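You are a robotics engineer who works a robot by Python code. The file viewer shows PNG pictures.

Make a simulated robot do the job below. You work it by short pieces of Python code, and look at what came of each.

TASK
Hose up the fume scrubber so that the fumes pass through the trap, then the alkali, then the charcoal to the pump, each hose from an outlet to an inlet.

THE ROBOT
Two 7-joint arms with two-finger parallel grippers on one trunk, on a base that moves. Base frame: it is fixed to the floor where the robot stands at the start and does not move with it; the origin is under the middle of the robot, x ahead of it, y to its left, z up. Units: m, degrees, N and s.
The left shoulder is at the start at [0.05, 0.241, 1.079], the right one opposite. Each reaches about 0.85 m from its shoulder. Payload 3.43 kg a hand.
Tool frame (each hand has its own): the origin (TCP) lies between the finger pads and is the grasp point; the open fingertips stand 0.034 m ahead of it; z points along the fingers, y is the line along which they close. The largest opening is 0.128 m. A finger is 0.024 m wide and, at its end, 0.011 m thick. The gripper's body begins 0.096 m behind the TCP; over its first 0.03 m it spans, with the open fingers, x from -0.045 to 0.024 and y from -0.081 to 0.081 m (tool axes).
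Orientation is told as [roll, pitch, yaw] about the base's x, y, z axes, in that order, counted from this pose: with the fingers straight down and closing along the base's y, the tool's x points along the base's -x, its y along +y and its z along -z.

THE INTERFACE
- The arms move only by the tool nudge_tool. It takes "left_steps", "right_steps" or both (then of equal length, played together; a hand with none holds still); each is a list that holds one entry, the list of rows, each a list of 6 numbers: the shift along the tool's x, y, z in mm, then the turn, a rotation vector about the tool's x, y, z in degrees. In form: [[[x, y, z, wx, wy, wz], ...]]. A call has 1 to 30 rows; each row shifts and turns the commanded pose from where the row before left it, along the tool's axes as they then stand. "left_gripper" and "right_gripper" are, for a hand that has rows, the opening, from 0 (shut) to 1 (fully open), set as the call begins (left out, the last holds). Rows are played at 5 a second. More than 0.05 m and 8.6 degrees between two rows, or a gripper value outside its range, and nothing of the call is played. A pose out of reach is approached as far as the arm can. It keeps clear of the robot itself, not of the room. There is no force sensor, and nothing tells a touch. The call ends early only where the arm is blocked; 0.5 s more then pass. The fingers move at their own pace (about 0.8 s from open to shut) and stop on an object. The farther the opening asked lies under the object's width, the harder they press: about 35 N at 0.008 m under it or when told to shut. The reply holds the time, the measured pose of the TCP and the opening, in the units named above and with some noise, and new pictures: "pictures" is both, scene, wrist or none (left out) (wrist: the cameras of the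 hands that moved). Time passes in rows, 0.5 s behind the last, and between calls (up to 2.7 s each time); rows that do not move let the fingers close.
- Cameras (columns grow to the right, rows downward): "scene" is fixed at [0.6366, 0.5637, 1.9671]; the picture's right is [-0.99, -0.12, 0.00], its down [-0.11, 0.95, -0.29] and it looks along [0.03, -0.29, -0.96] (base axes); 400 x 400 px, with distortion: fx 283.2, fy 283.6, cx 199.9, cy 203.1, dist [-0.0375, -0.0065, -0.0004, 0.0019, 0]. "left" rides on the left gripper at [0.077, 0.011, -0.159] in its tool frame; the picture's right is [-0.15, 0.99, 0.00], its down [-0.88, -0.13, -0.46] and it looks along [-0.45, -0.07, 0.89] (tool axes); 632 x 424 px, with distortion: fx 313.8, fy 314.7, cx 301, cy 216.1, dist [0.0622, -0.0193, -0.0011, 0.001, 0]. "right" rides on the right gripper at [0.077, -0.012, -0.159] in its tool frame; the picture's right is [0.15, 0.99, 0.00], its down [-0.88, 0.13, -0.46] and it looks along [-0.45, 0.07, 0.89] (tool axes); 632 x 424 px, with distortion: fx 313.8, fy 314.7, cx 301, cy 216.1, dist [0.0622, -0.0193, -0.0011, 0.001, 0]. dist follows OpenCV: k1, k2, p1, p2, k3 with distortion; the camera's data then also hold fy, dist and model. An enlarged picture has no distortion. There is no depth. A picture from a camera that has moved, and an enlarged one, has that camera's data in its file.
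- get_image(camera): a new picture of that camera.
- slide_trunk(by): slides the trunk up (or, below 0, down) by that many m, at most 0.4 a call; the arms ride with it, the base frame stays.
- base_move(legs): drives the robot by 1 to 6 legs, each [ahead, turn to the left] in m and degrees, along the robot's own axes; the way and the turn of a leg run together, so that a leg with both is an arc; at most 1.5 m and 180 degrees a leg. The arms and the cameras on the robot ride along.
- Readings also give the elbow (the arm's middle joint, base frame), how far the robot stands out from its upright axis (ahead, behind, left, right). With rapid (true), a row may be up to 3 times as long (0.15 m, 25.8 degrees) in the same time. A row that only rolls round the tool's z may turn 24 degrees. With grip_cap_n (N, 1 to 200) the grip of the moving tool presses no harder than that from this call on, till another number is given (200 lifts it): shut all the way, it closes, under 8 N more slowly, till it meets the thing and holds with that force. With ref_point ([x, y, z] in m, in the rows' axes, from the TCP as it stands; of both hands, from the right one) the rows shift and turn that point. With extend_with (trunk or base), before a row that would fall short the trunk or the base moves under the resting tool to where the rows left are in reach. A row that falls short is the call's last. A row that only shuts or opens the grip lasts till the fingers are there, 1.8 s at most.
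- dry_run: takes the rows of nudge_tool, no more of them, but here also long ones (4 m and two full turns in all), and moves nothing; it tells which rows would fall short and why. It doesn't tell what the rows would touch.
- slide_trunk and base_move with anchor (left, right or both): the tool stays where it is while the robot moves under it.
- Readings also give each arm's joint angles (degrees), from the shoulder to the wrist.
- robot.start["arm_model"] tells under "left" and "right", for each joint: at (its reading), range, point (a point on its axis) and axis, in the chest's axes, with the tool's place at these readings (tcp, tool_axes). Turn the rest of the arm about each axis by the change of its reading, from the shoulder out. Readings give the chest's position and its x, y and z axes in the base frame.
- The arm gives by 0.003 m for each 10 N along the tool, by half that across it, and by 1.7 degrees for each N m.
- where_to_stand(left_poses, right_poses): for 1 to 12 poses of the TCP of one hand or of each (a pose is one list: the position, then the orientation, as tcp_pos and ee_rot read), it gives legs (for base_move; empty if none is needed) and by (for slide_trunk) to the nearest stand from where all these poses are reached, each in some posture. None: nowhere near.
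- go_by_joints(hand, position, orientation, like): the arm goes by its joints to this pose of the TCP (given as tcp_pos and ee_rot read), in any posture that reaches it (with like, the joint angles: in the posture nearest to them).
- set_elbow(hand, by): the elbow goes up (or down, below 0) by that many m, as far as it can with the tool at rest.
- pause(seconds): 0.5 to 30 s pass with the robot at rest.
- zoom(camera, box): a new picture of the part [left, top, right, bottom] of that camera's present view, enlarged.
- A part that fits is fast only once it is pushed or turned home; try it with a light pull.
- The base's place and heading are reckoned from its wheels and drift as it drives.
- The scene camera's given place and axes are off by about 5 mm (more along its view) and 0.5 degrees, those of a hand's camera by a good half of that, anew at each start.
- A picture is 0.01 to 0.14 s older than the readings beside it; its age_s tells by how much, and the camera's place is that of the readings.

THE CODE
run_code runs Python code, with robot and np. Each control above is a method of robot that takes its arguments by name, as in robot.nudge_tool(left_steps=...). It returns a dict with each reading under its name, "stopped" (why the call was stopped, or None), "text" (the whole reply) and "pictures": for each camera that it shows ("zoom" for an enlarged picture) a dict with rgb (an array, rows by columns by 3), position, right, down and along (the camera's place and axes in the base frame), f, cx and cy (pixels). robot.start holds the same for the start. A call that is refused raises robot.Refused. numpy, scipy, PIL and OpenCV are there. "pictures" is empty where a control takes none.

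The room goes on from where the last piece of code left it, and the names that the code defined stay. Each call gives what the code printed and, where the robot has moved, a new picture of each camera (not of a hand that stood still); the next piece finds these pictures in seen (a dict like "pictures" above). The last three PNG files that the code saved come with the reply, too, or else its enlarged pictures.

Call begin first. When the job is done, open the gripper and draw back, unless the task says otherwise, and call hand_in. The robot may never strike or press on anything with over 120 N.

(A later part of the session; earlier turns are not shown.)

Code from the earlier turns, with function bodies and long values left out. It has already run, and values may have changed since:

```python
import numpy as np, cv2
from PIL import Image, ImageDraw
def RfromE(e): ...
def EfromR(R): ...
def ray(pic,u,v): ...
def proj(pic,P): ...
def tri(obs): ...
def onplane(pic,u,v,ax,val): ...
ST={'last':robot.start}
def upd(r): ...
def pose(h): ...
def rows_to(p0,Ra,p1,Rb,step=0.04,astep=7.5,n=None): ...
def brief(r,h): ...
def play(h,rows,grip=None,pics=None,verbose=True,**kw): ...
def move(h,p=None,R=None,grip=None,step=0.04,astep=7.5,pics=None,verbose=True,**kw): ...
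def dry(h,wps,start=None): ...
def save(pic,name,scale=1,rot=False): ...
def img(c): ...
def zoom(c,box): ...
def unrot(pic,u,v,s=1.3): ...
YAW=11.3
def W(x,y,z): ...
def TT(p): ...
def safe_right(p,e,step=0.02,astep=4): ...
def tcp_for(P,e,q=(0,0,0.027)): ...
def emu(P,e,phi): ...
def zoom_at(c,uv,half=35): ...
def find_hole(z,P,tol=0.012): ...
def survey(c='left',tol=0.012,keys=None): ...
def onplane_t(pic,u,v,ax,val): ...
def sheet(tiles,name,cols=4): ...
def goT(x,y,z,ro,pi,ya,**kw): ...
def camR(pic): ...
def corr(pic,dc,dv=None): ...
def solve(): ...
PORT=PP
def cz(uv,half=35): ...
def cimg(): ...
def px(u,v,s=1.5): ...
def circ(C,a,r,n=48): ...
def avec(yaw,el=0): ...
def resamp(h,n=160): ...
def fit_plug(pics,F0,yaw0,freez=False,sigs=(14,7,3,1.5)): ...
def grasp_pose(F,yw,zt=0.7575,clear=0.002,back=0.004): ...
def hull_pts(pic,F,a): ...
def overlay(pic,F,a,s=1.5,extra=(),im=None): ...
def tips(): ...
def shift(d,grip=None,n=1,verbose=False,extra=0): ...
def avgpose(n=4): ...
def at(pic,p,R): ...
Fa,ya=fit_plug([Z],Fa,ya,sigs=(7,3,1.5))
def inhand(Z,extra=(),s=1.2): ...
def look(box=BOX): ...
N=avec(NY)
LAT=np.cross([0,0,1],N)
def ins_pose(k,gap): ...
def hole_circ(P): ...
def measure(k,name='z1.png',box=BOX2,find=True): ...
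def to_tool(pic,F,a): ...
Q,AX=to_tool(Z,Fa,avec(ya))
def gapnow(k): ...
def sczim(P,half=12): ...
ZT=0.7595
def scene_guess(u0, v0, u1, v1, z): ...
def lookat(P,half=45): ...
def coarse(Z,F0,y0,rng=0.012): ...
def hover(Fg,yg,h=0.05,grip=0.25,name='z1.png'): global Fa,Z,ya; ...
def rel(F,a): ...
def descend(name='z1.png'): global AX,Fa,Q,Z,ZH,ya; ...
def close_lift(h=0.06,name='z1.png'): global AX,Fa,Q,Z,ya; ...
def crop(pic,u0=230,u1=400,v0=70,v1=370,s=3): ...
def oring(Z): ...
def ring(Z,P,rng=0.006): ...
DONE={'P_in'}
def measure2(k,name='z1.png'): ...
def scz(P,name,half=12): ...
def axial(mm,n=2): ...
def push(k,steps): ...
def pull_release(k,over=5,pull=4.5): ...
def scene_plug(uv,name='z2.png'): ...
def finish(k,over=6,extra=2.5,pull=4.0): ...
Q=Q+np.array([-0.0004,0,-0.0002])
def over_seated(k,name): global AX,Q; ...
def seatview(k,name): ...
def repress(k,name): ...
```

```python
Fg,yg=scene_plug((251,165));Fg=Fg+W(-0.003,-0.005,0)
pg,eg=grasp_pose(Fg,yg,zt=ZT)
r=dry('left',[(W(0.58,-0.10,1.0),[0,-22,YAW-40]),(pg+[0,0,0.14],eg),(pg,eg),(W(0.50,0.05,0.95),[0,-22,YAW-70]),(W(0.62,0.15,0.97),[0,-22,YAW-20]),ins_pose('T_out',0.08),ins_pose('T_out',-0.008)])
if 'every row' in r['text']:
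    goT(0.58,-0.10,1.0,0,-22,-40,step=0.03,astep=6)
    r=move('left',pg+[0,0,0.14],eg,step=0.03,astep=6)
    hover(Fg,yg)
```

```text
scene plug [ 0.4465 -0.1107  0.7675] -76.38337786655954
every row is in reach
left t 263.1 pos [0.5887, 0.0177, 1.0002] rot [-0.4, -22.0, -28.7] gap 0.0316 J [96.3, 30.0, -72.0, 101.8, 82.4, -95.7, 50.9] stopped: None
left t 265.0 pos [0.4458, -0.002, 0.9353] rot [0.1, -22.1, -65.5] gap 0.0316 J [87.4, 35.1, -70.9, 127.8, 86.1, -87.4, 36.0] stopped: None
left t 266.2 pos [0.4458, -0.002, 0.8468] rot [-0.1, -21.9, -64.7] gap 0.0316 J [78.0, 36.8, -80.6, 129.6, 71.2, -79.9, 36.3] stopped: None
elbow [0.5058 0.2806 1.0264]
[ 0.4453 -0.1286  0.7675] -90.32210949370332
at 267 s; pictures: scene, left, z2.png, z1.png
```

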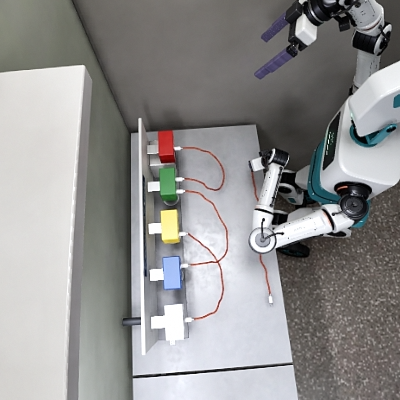

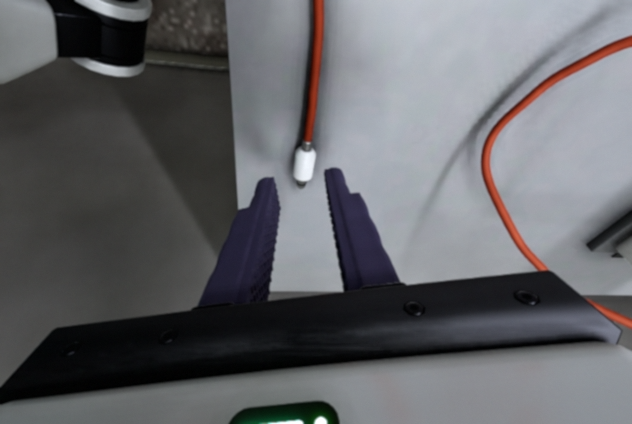

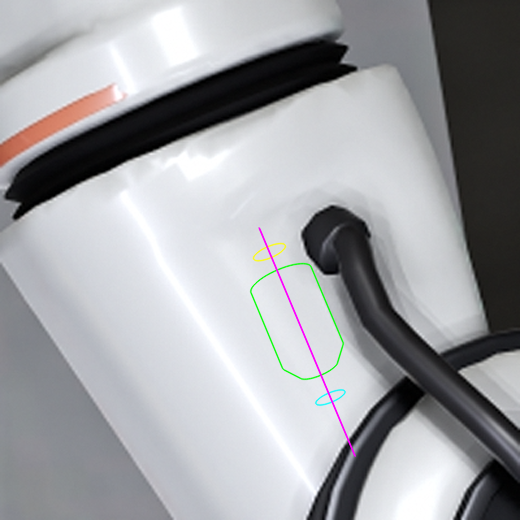

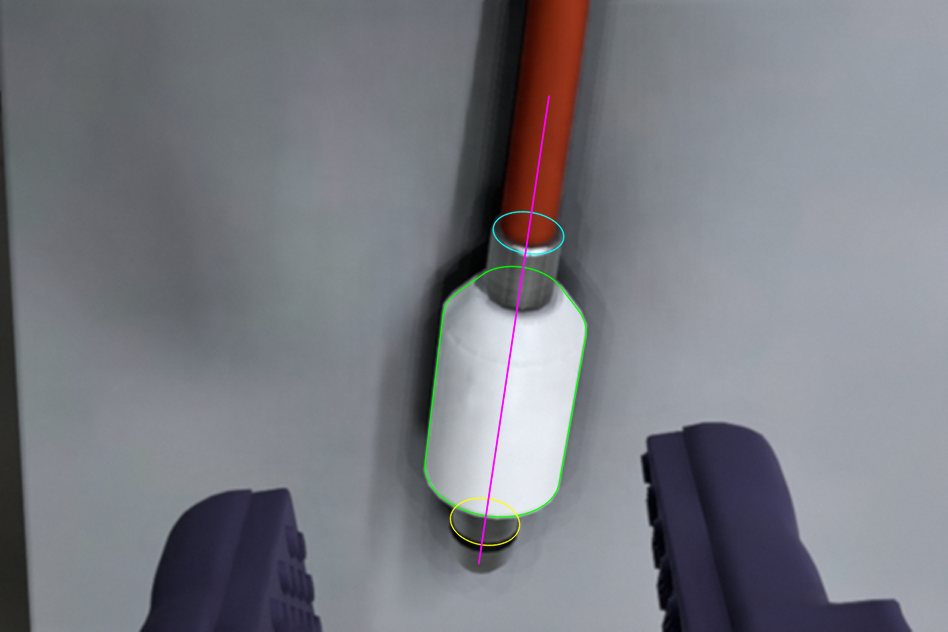

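```python
hover(Fa,ya,h=0.04,name='z2.png');descend()
```

```text
left t 267.7 pos [0.4573, -0.014, 0.8352] rot [-0.1, -21.8, -79.0] gap 0.0316 J [77.0, 36.2, -80.9, 122.8, 76.2, -75.8, 15.8] stopped: None
elbow [0.5095 0.2797 1.0234]
[ 0.4452 -0.1281  0.7675] -90.13937632998686
left t 270.6 pos [0.4573, -0.0143, 0.7956] rot [-0.2, -22.2, -78.9] gap 0.0312 J [72.3, 36.7, -83.8, 121.9, 70.2, -71.9, 14.9] stopped: None
[ 0.4449 -0.1276  0.7675] -90.10556996849051 want [ 0.4449 -0.1032  0.7958] is [ 0.4456 -0.1036  0.7956]
plug in tool mm [-11.5544  -0.5395  35.0672] axis [-0.9259  0.003   0.3778] | front corner along 0.0 up 1.2 | low corner up -7.9
at 271 s; pictures: scene, left, z2.png, z1.png
```

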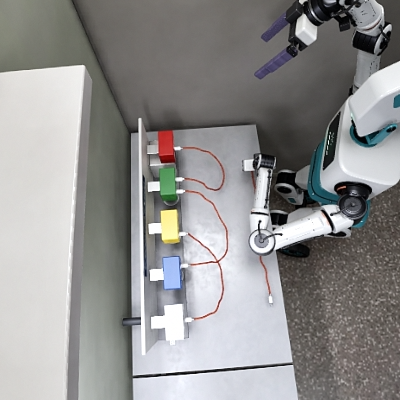

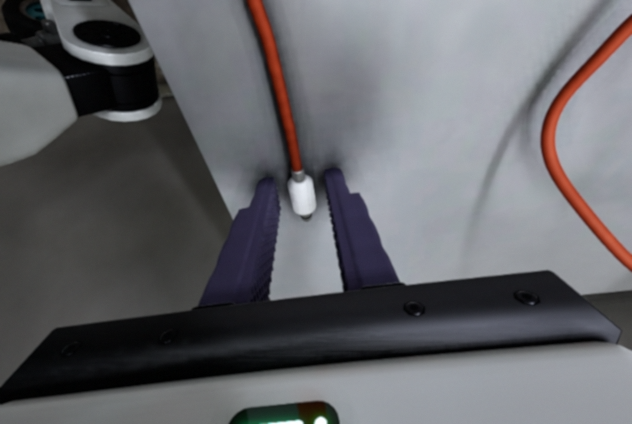

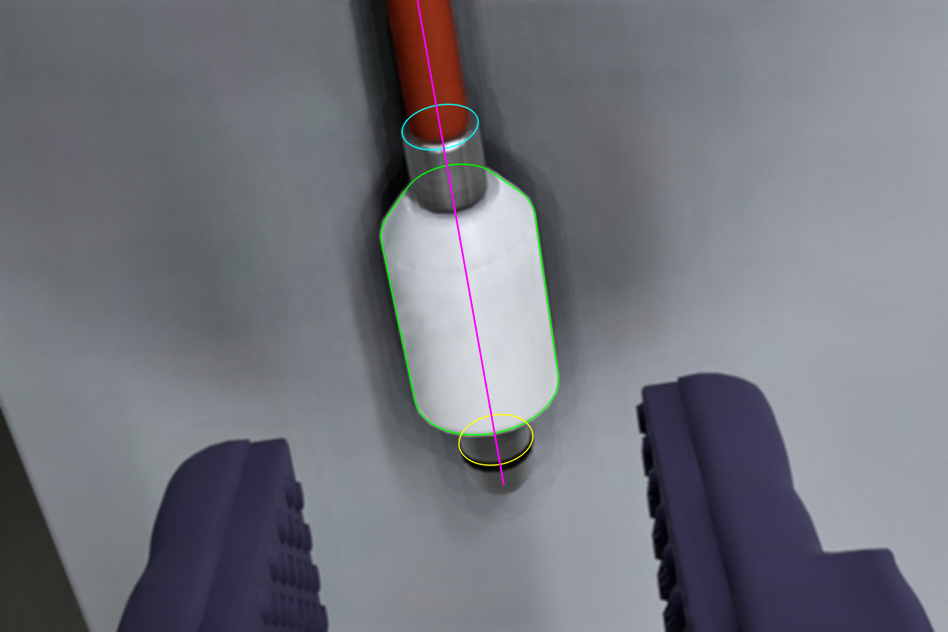

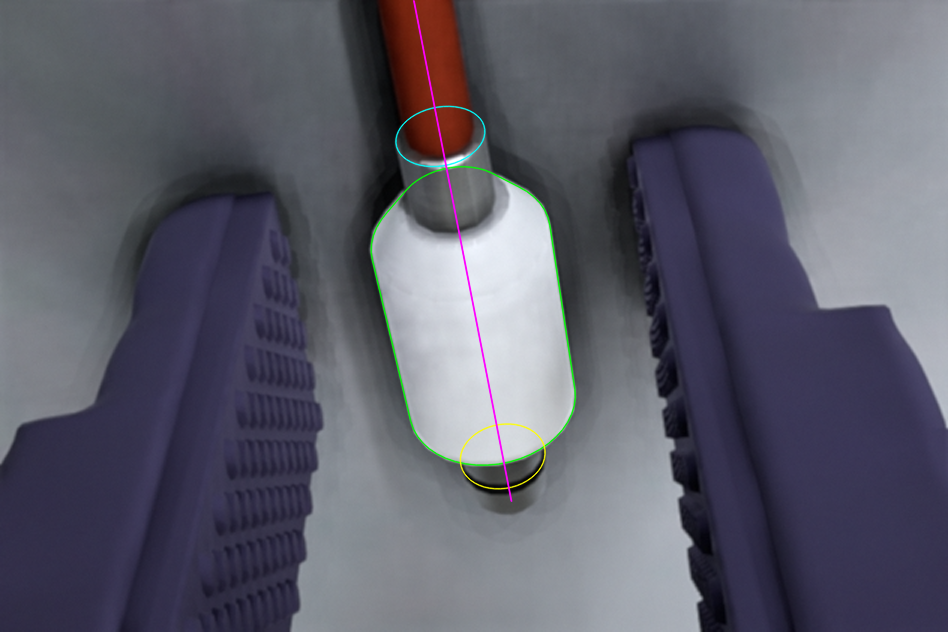

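```python
shift(-avec(ya)*0.0015)
close_lift(0.04,'z3.png');Q[1]=-0.0004;Q=Q+np.array([-0.0004,0,-0.0002])
r=goT(0.51,-0.02,0.95,0,-22,-72,step=0.02,astep=6)
r=goT(0.63,0.10,0.975,0,-22,-30,step=0.02,astep=6)
p1,e1=ins_pose('T_out',0.08);r=move('left',p1,e1,step=0.02,astep=6)
p1,e1=ins_pose('T_out',0.031);r=move('left',p1-LAT*0.001,e1,step=0.015)
d=measure2('T_out');scz(PORT['T_out']-N*0.015,'z2.png');
```

```text
plug in tool mm [-12.1175  -0.7687  34.6768] axis [-0.9239  0.0042  0.3827] | front corner along -0.4 up 0.6 | low corner up -8.6
gap 0.0143
gap 0.0144
left t 277.2 pos [0.5037, 0.0805, 0.9508] rot [0.2, -21.8, -60.8] gap 0.0143 J [88.5, 51.0, -69.2, 124.3, 92.1, -86.6, 22.1] stopped: None
left t 279.5 pos [0.5981, 0.2206, 0.9743] rot [-0.1, -21.8, -18.4] gap 0.0143 J [91.8, 63.4, -69.6, 113.6, 85.4, -93.2, 39.9] stopped: None
left t 281.2 pos [0.6423, 0.2919, 0.9531] rot [0.2, -22.5, 11.0] gap 0.0143 J [89.2, 63.9, -71.9, 106.1, 74.4, -95.9, 59.0] stopped: None
left t 282.9 pos [0.6891, 0.3001, 0.9517] rot [-0.4, -22.9, 11.0] gap 0.0143 J [89.6, 59.3, -73.4, 94.7, 72.7, -92.4, 52.6] stopped: None
kin: gap 31.1 lat -0.8 up -0.5 | yaw err -0.2 elev 0.4
range ['kin 239.1'] q 1.67
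vis: gap 31.1 lat 0.9 up -1.9
scene mm/px 0.16966360059510732
at 284 s; pictures: scene, left, z3.png, z1.png, z2.png
```

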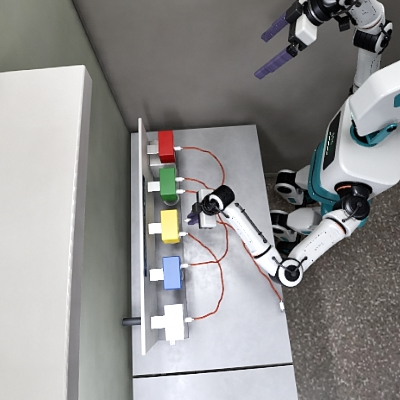

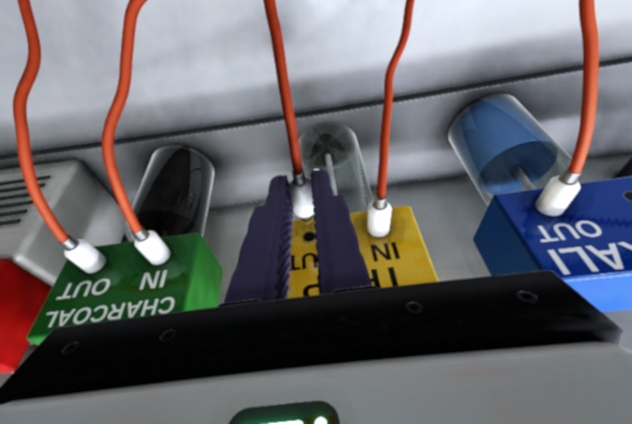

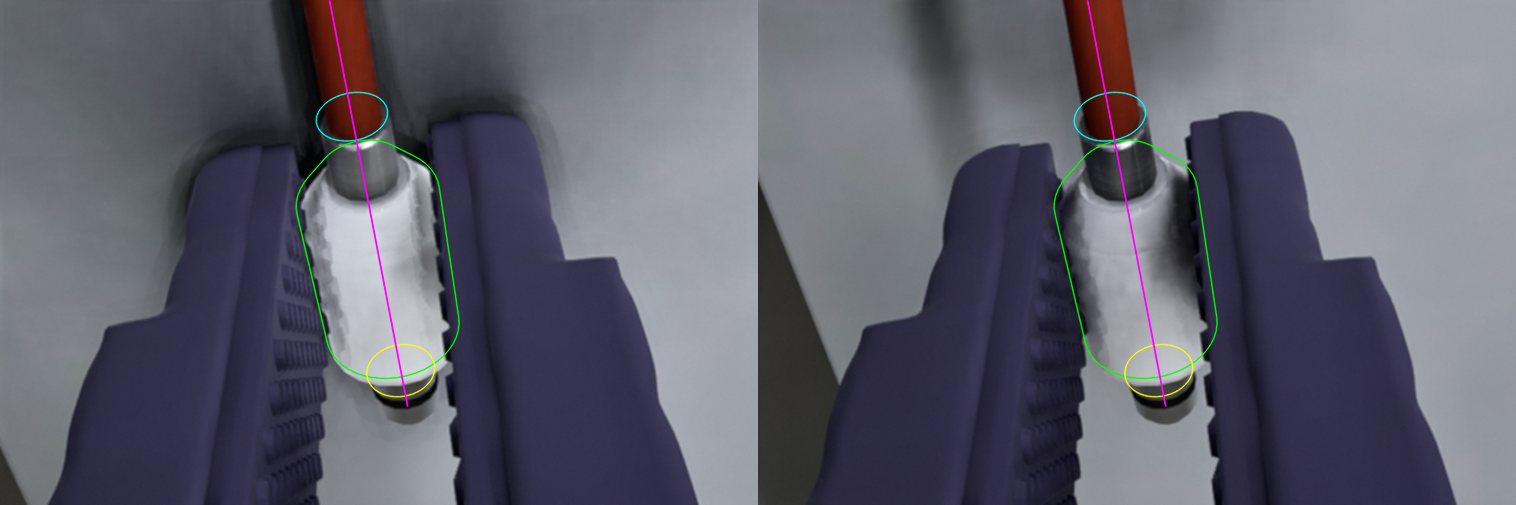

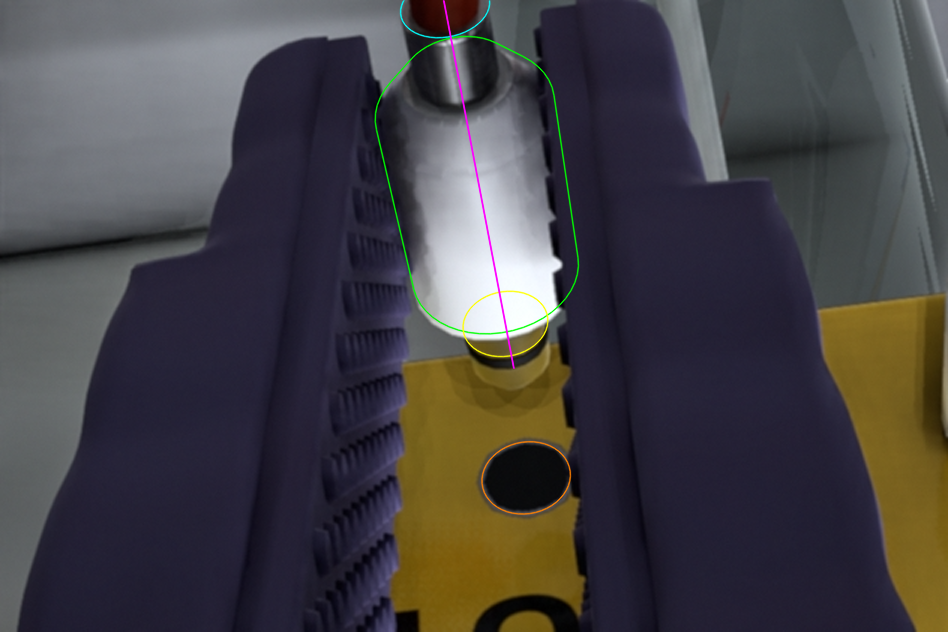

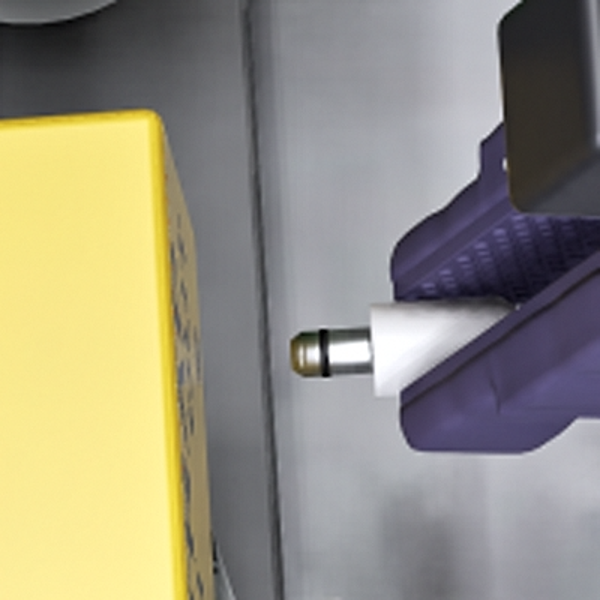

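```python
ZS=zoom('scene',[215,215,325,325]);save(ZS,'z1.png',2)
Fg,yg=scene_plug((282,306))
sc=img('scene');print('edge',TT(onplane(sc,284.5,306,2,0.7595)),TT(onplane(sc,292,365,2,0.7595)))
```

```text
scene plug [0.4091 0.5164 0.7675] 90.63962902447635
edge [0.3994 0.5178 0.7595] [0.4048 0.7351 0.7595]
at 284 s; pictures: z1.png, z2.png
```

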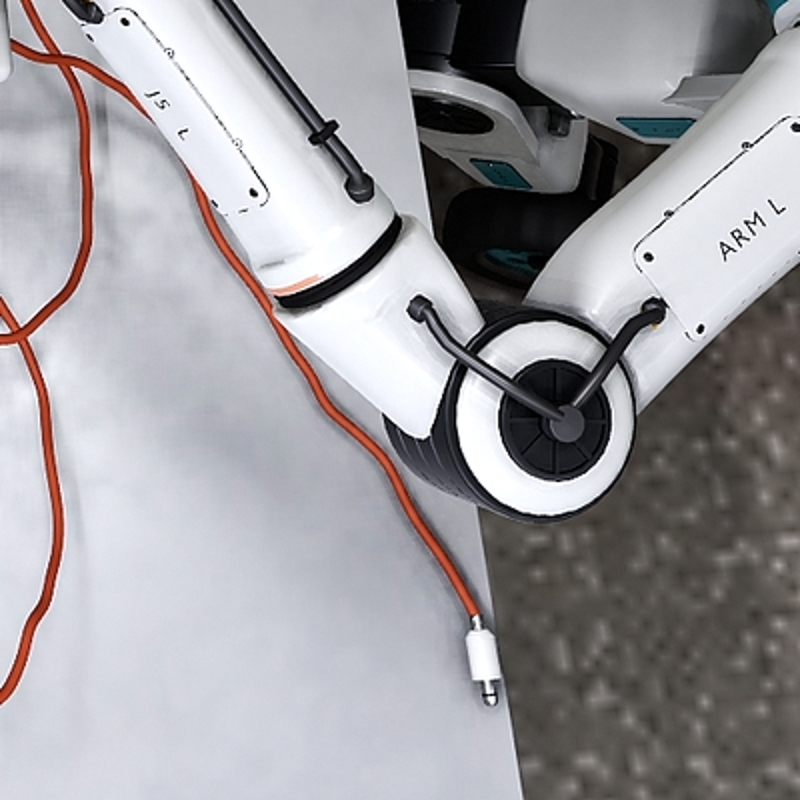

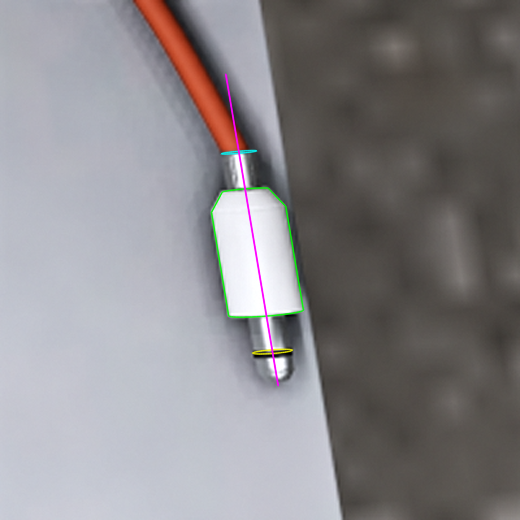

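```python
Q=Q+np.array([-0.0004,0,-0.0002])
shift(-LAT*0.0009+N*0.003+[0,0,0.0016],n=2)
d=measure2('T_out','z2.png');scz(PORT['T_out']-N*0.015,'z3.png')
if abs(d@LAT)<0.001 and abs(d[2])<0.0015:
    g=27.6
    ims=push('T_out',[g-16,7,5,4,3,3]);sheet(ims,'z1.png',3)
```

```text
kin: gap 28.0 lat -3.0 up 0.9 | yaw err -0.1 elev 0.3
range ['kin 238.0'] q 1.44
vis: gap 28.0 lat -0.4 up 0.5
scene mm/px 0.16966360059510732
11.600000000000001 [16.6543 -3.5329 -0.8198] [ -0.4 -22.7  11. ] 0.0143
7 [10.708  -1.4993  0.0364] [ -0.4 -22.6  11.1] 0.0143
5 [ 6.6903 -2.4835  0.875 ] [ -0.4 -22.   11. ] 0.0143
4 [ 5.6196 -2.4213  1.1299] [ -0.2 -21.9  10.9] 0.0143
3 [ 0.7351 -2.4136  0.5299] [ -0.2 -21.9  11. ] 0.0143
3 [ 0.8576 -2.3154 -0.2994] [ -0.2 -21.6  11. ] 0.0143
at 290 s; pictures: scene, left, z2.png, z3.png, z1.png
```

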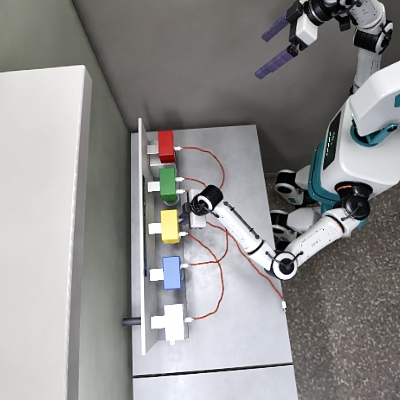

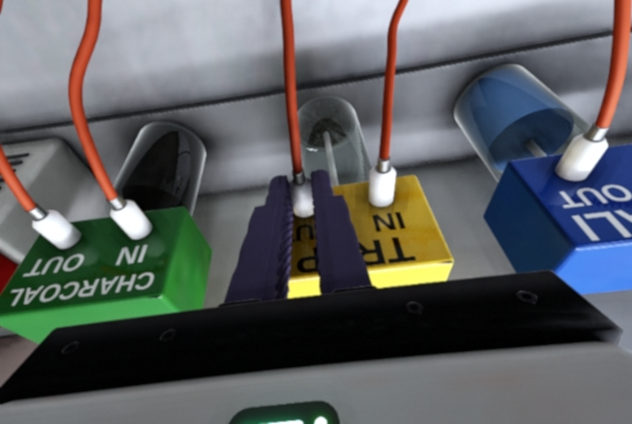

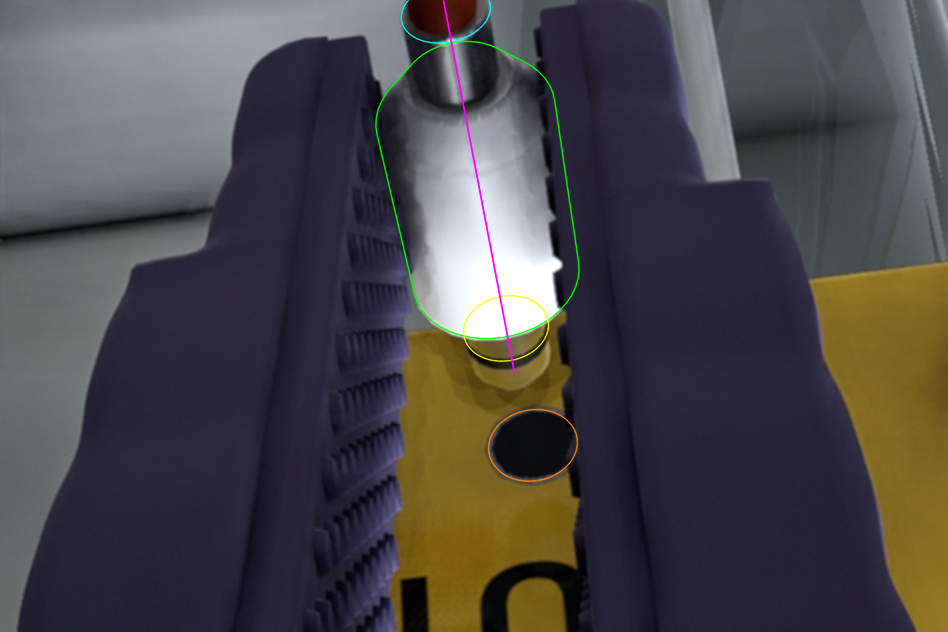

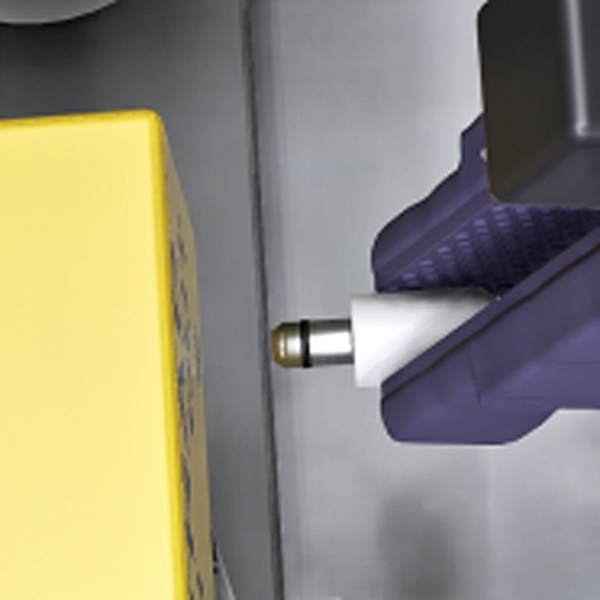

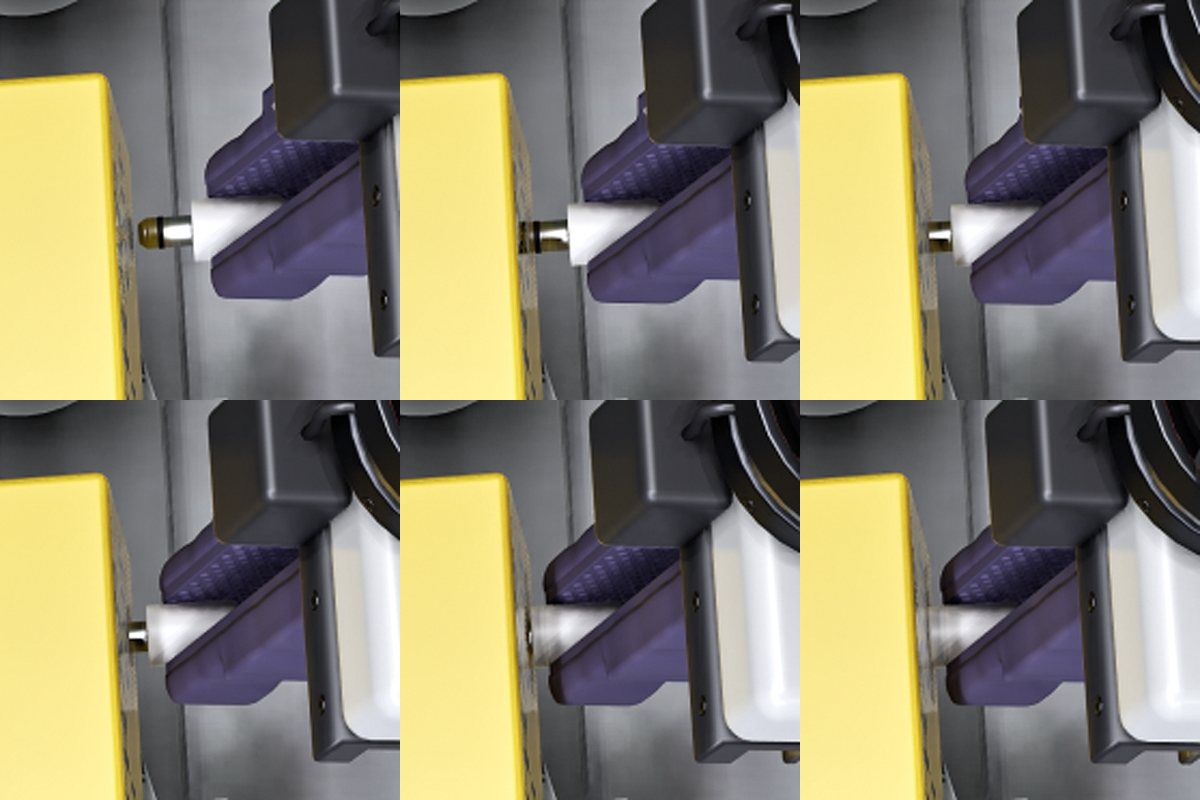

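```python
Fg,yg=scene_plug((283,305))
```

```text
scene plug [0.4004 0.5132 0.7675] 90.53097681808488
at 290 s; pictures: z2.png
```

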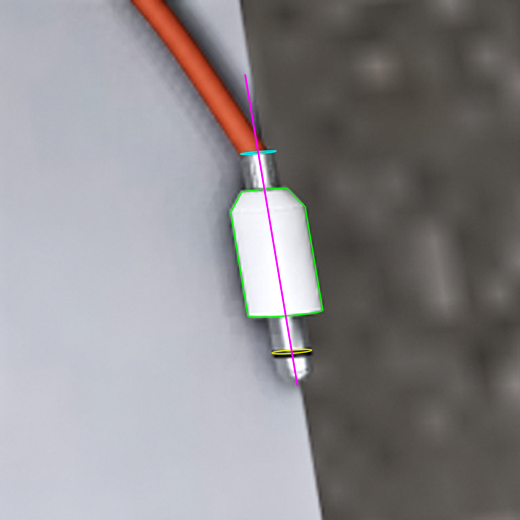

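```python
axial(-5,3)
play('left',[[0]*6],grip=0.25,verbose=False);print('released',*gapnow('T_out'))
shift(-N*0.012+[0,0,0.03],n=3)
shift(-N*0.05+[0,0,0.02],n=3,verbose=True);DONE.add('T_out')
Fg,yg=scene_plug((283,305))
pg,eg=grasp_pose(Fg,yg,zt=ZT)
r=dry('left',[(W(0.56,0.42,0.99),[0,-22,YAW+35]),(W(0.46,0.48,0.92),[0,-22,YAW+70]),(pg+[0,0,0.05],eg),(pg,eg),(W(0.48,0.46,0.90),eg),(W(0.60,0.42,0.97),[0,-22,YAW+40]),ins_pose('A_in',0.08),ins_pose('A_in',-0.008)])
```

```text
released [-0.1669 -3.7065  1.5354] [ -0.3 -22.6  11. ]
left t 294.1 pos [0.6596, 0.2923, 1.0019] rot [-0.5, -22.9, 11.1] gap 0.0323 J [96.0, 59.9, -71.8, 98.6, 77.0, -100.0, 55.1] stopped: None
scene plug [0.4003 0.5132 0.7675] 90.51385540097745
every row is in reach
at 294 s; pictures: scene, left, z2.png
```

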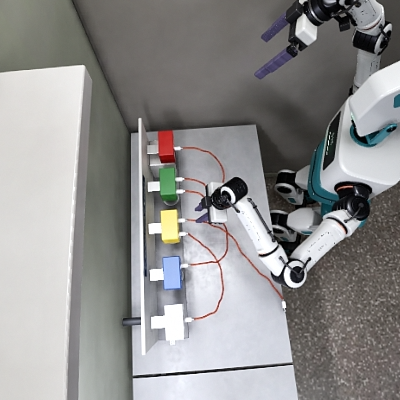

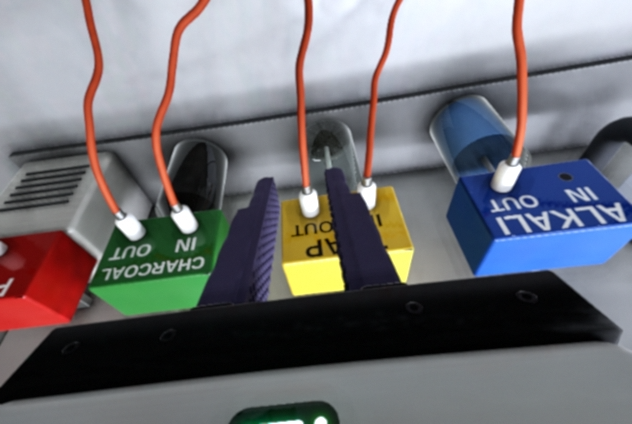

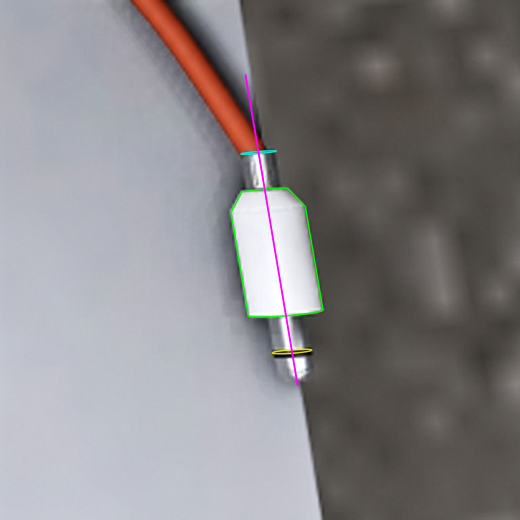

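```python
goT(0.56,0.42,0.99,0,-22,35,step=0.03,astep=6)
goT(0.46,0.48,0.92,0,-22,70,step=0.03,astep=6)
hover(Fg,yg)
```

```text
left t 296.5 pos [0.4674, 0.5218, 0.9945] rot [0.1, -21.9, 45.9] gap 0.0323 J [94.9, 104.8, -66.9, 118.4, 81.3, -106.5, 63.6] stopped: None
left t 298.1 pos [0.3575, 0.5609, 0.9196] rot [0.2, -22.1, 81.3] gap 0.0323 J [86.6, 124.1, -75.2, 129.9, 77.0, -100.3, 93.8] stopped: None
left t 299.3 pos [0.2964, 0.5564, 0.8452] rot [0.2, -21.9, 101.9] gap 0.0323 J [83.4, 131.1, -90.5, 135.1, 69.5, -92.8, 115.9] stopped: None
elbow [0.1211 0.5048 1.1007]
[0.3988 0.5134 0.7675] 91.06299788760393
at 300 s; pictures: scene, left, z1.png
```

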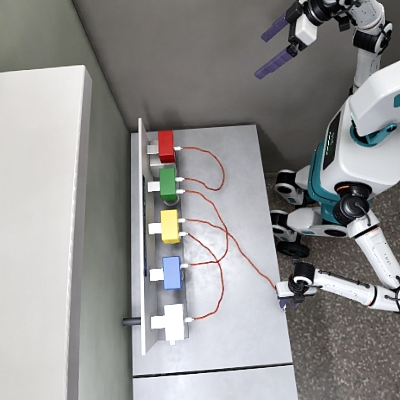

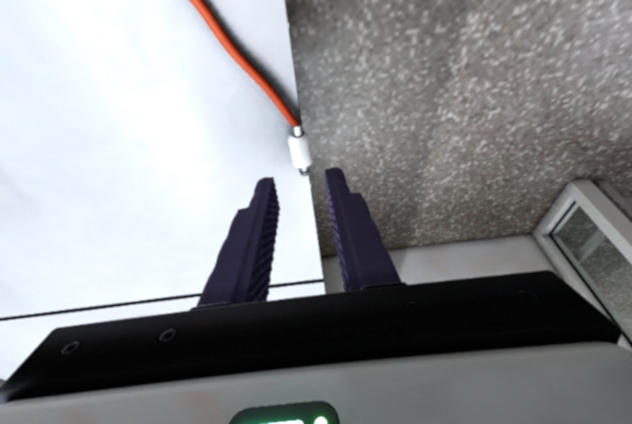

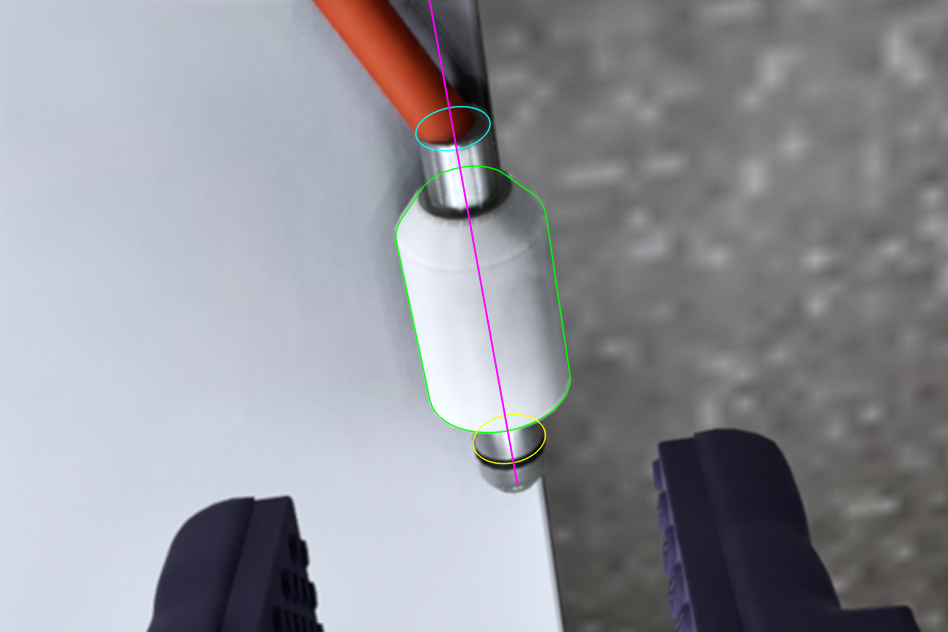

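```python
descend()
```

```text
left t 301.9 pos [0.2957, 0.5562, 0.7953] rot [-0.3, -22.2, 102.4] gap 0.0323 J [82.7, 128.9, -101.4, 134.1, 61.5, -85.4, 121.0] stopped: None
[0.3987 0.5134 0.7675] 90.74890152128089 want [0.4003 0.4879 0.7958] is [0.3989 0.4874 0.7953]
plug in tool mm [-13.6106  -0.1412  35.5809] axis [-0.9259 -0.0048  0.3779] | front corner along -2.1 up 0.9 | low corner up -8.2
at 302 s; pictures: scene, left, z1.png
```

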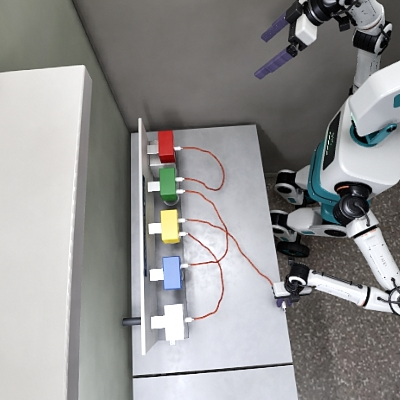

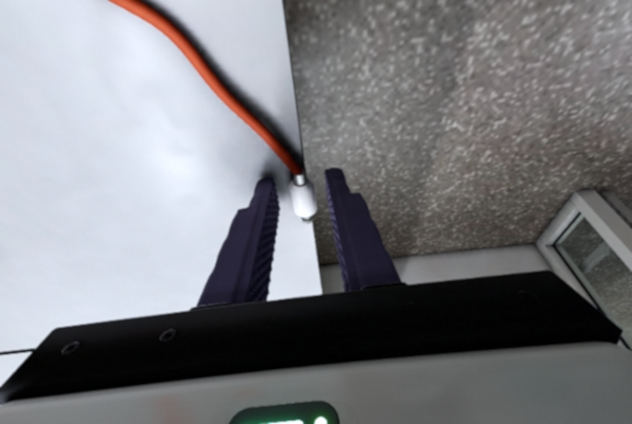

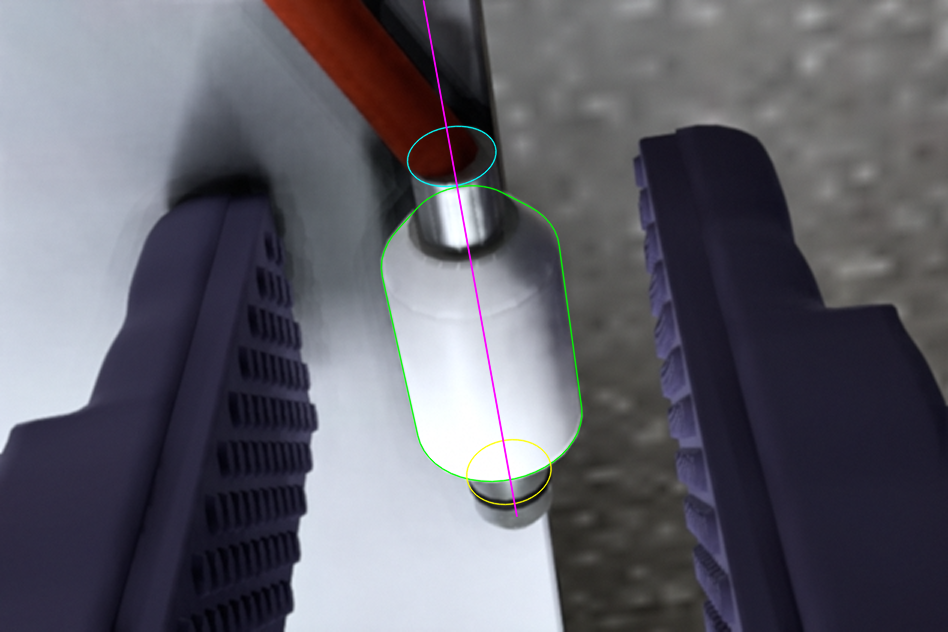

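```python
close_lift(0.03,'z3.png');Q[1]=-0.0004;Q=Q+np.array([-0.0003,0,-0.0002])
if ST['last']['left_finger_gap']>0.012:
    r=goT(0.47,0.47,0.92,0,-22,80,step=0.02,astep=6)
    r=goT(0.60,0.43,0.975,0,-22,35,step=0.02,astep=6)
    p1,e1=ins_pose('A_in',0.08);r=move('left',p1,e1,step=0.02,astep=6)
    p1,e1=ins_pose('A_in',0.031);r=move('left',p1-LAT*0.001,e1,step=0.015)
    d=measure2('A_in');scz(PORT['A_in']-N*0.015,'z2.png');
```

```text
plug in tool mm [-13.6066  -0.1859  35.5304] axis [-0.9265 -0.0056  0.3762] | front corner along -2.1 up 0.8 | low corner up -8.2
gap 0.0145
gap 0.0145
left t 307.6 pos [0.3688, 0.5524, 0.9194] rot [0.2, -22.0, 91.2] gap 0.0145 J [77.9, 119.2, -69.7, 127.8, 79.6, -101.6, 107.8] stopped: None
left t 309.7 pos [0.5043, 0.5392, 0.9755] rot [0.1, -22.6, 46.5] gap 0.0145 J [77.3, 102.8, -57.6, 111.9, 79.5, -97.7, 62.6] stopped: None
left t 311.5 pos [0.598, 0.5072, 0.9535] rot [-0.3, -21.6, 10.8] gap 0.0145 J [74.6, 91.2, -58.1, 97.1, 83.3, -86.7, 25.3] stopped: None
left t 312.8 pos [0.6454, 0.5166, 0.9505] rot [-0.2, -22.3, 11.3] gap 0.0145 J [75.4, 82.3, -56.8, 85.7, 78.1, -87.7, 21.5] stopped: None
kin: gap 31.5 lat -1.4 up -2.0 | yaw err 0.2 elev 0.2
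range ['kin 240.4'] q 1.80
vis: gap 31.5 lat 2.2 up -2.5
scene mm/px 0.15937300334659618
at 313 s; pictures: scene, left, z3.png, z1.png, z2.png
```

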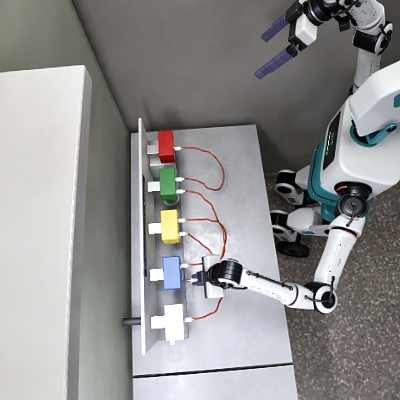

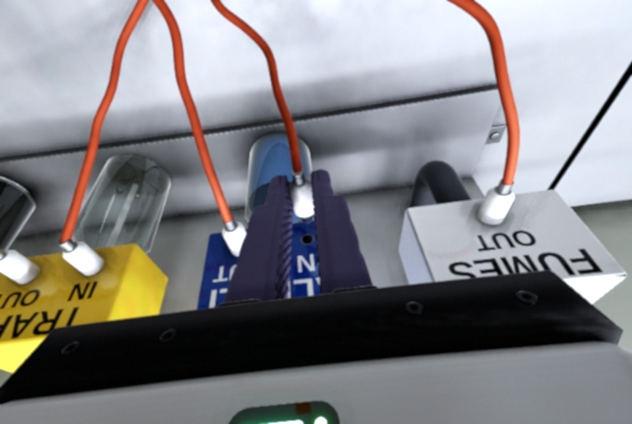

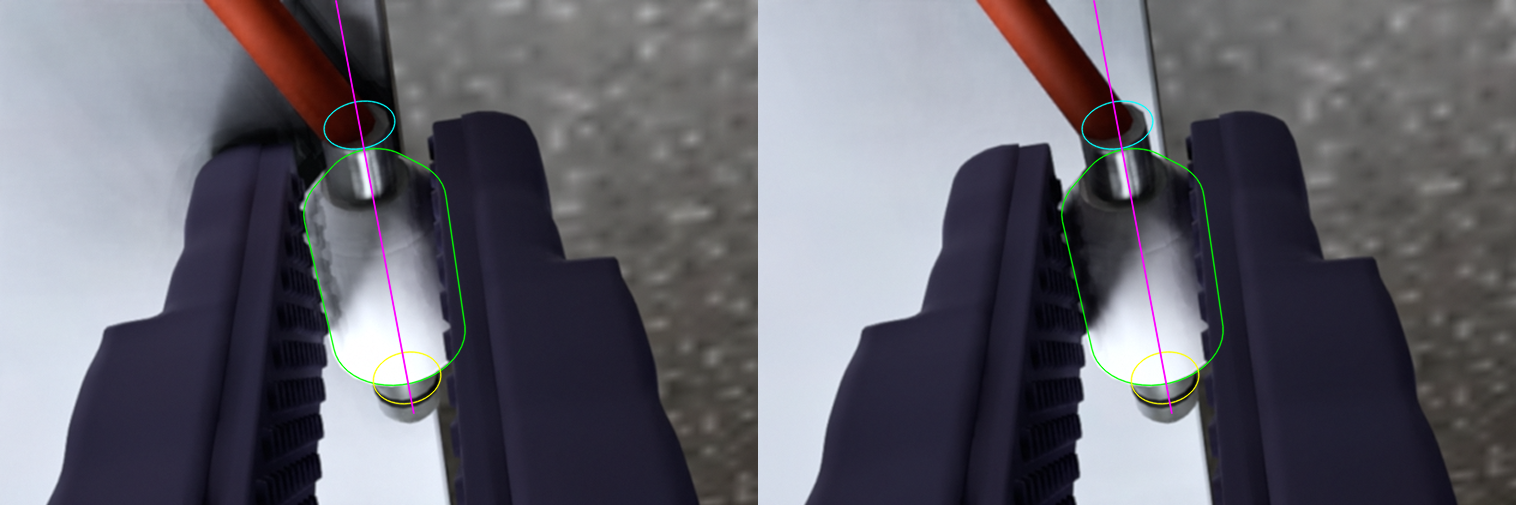

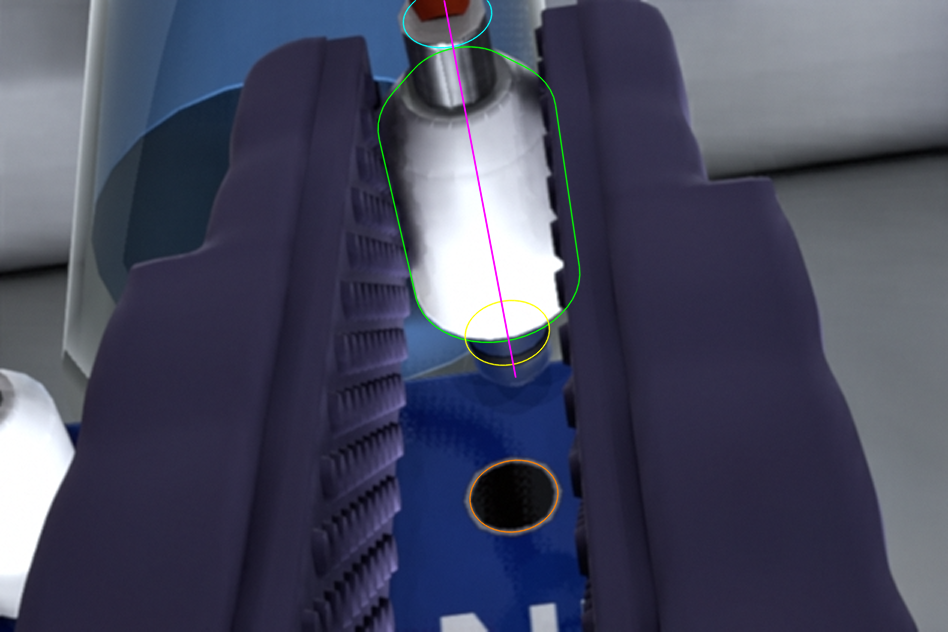

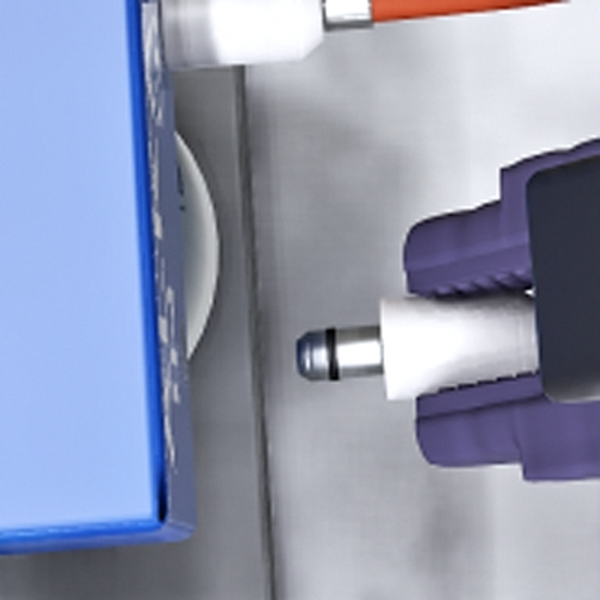

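```python
shift(-LAT*0.0022+N*0.004+[0,0,0.002],n=2)
d=measure2('A_in','z2.png');scz(PORT['A_in']-N*0.015,'z3.png')
if abs(d@LAT)<0.001 and abs(d[2])<0.0015:
    g=28.0
    ims=push('A_in',[g-16,7,5,4,3,3]);sheet(ims,'z1.png',3)
```

```text
kin: gap 27.2 lat -1.3 up 1.2 | yaw err 0.2 elev 0.2
range ['kin 238.7'] q 1.79
vis: gap 27.2 lat 0.4 up 0.5
scene mm/px 0.15937300334659618
12.0 [14.313  -1.4211  0.104 ] [ -0.2 -22.3  11.3] 0.0145
7 [ 7.6946 -1.2392  1.0582] [ -0.2 -22.2  11.2] 0.0145
5 [ 6.7208 -1.2539  1.7212] [ -0.2 -21.9  11.2] 0.0145
4 [ 4.9977 -2.1443  0.1859] [ -0.3 -21.6  11.3] 0.0145
3 [ 0.0467 -2.0815  0.5313] [ -0.3 -21.7  11.3] 0.0145
3 [-0.1995 -2.0775  0.685 ] [ -0.2 -21.6  11.3] 0.0145
at 319 s; pictures: scene, left, z2.png, z3.png, z1.png
```

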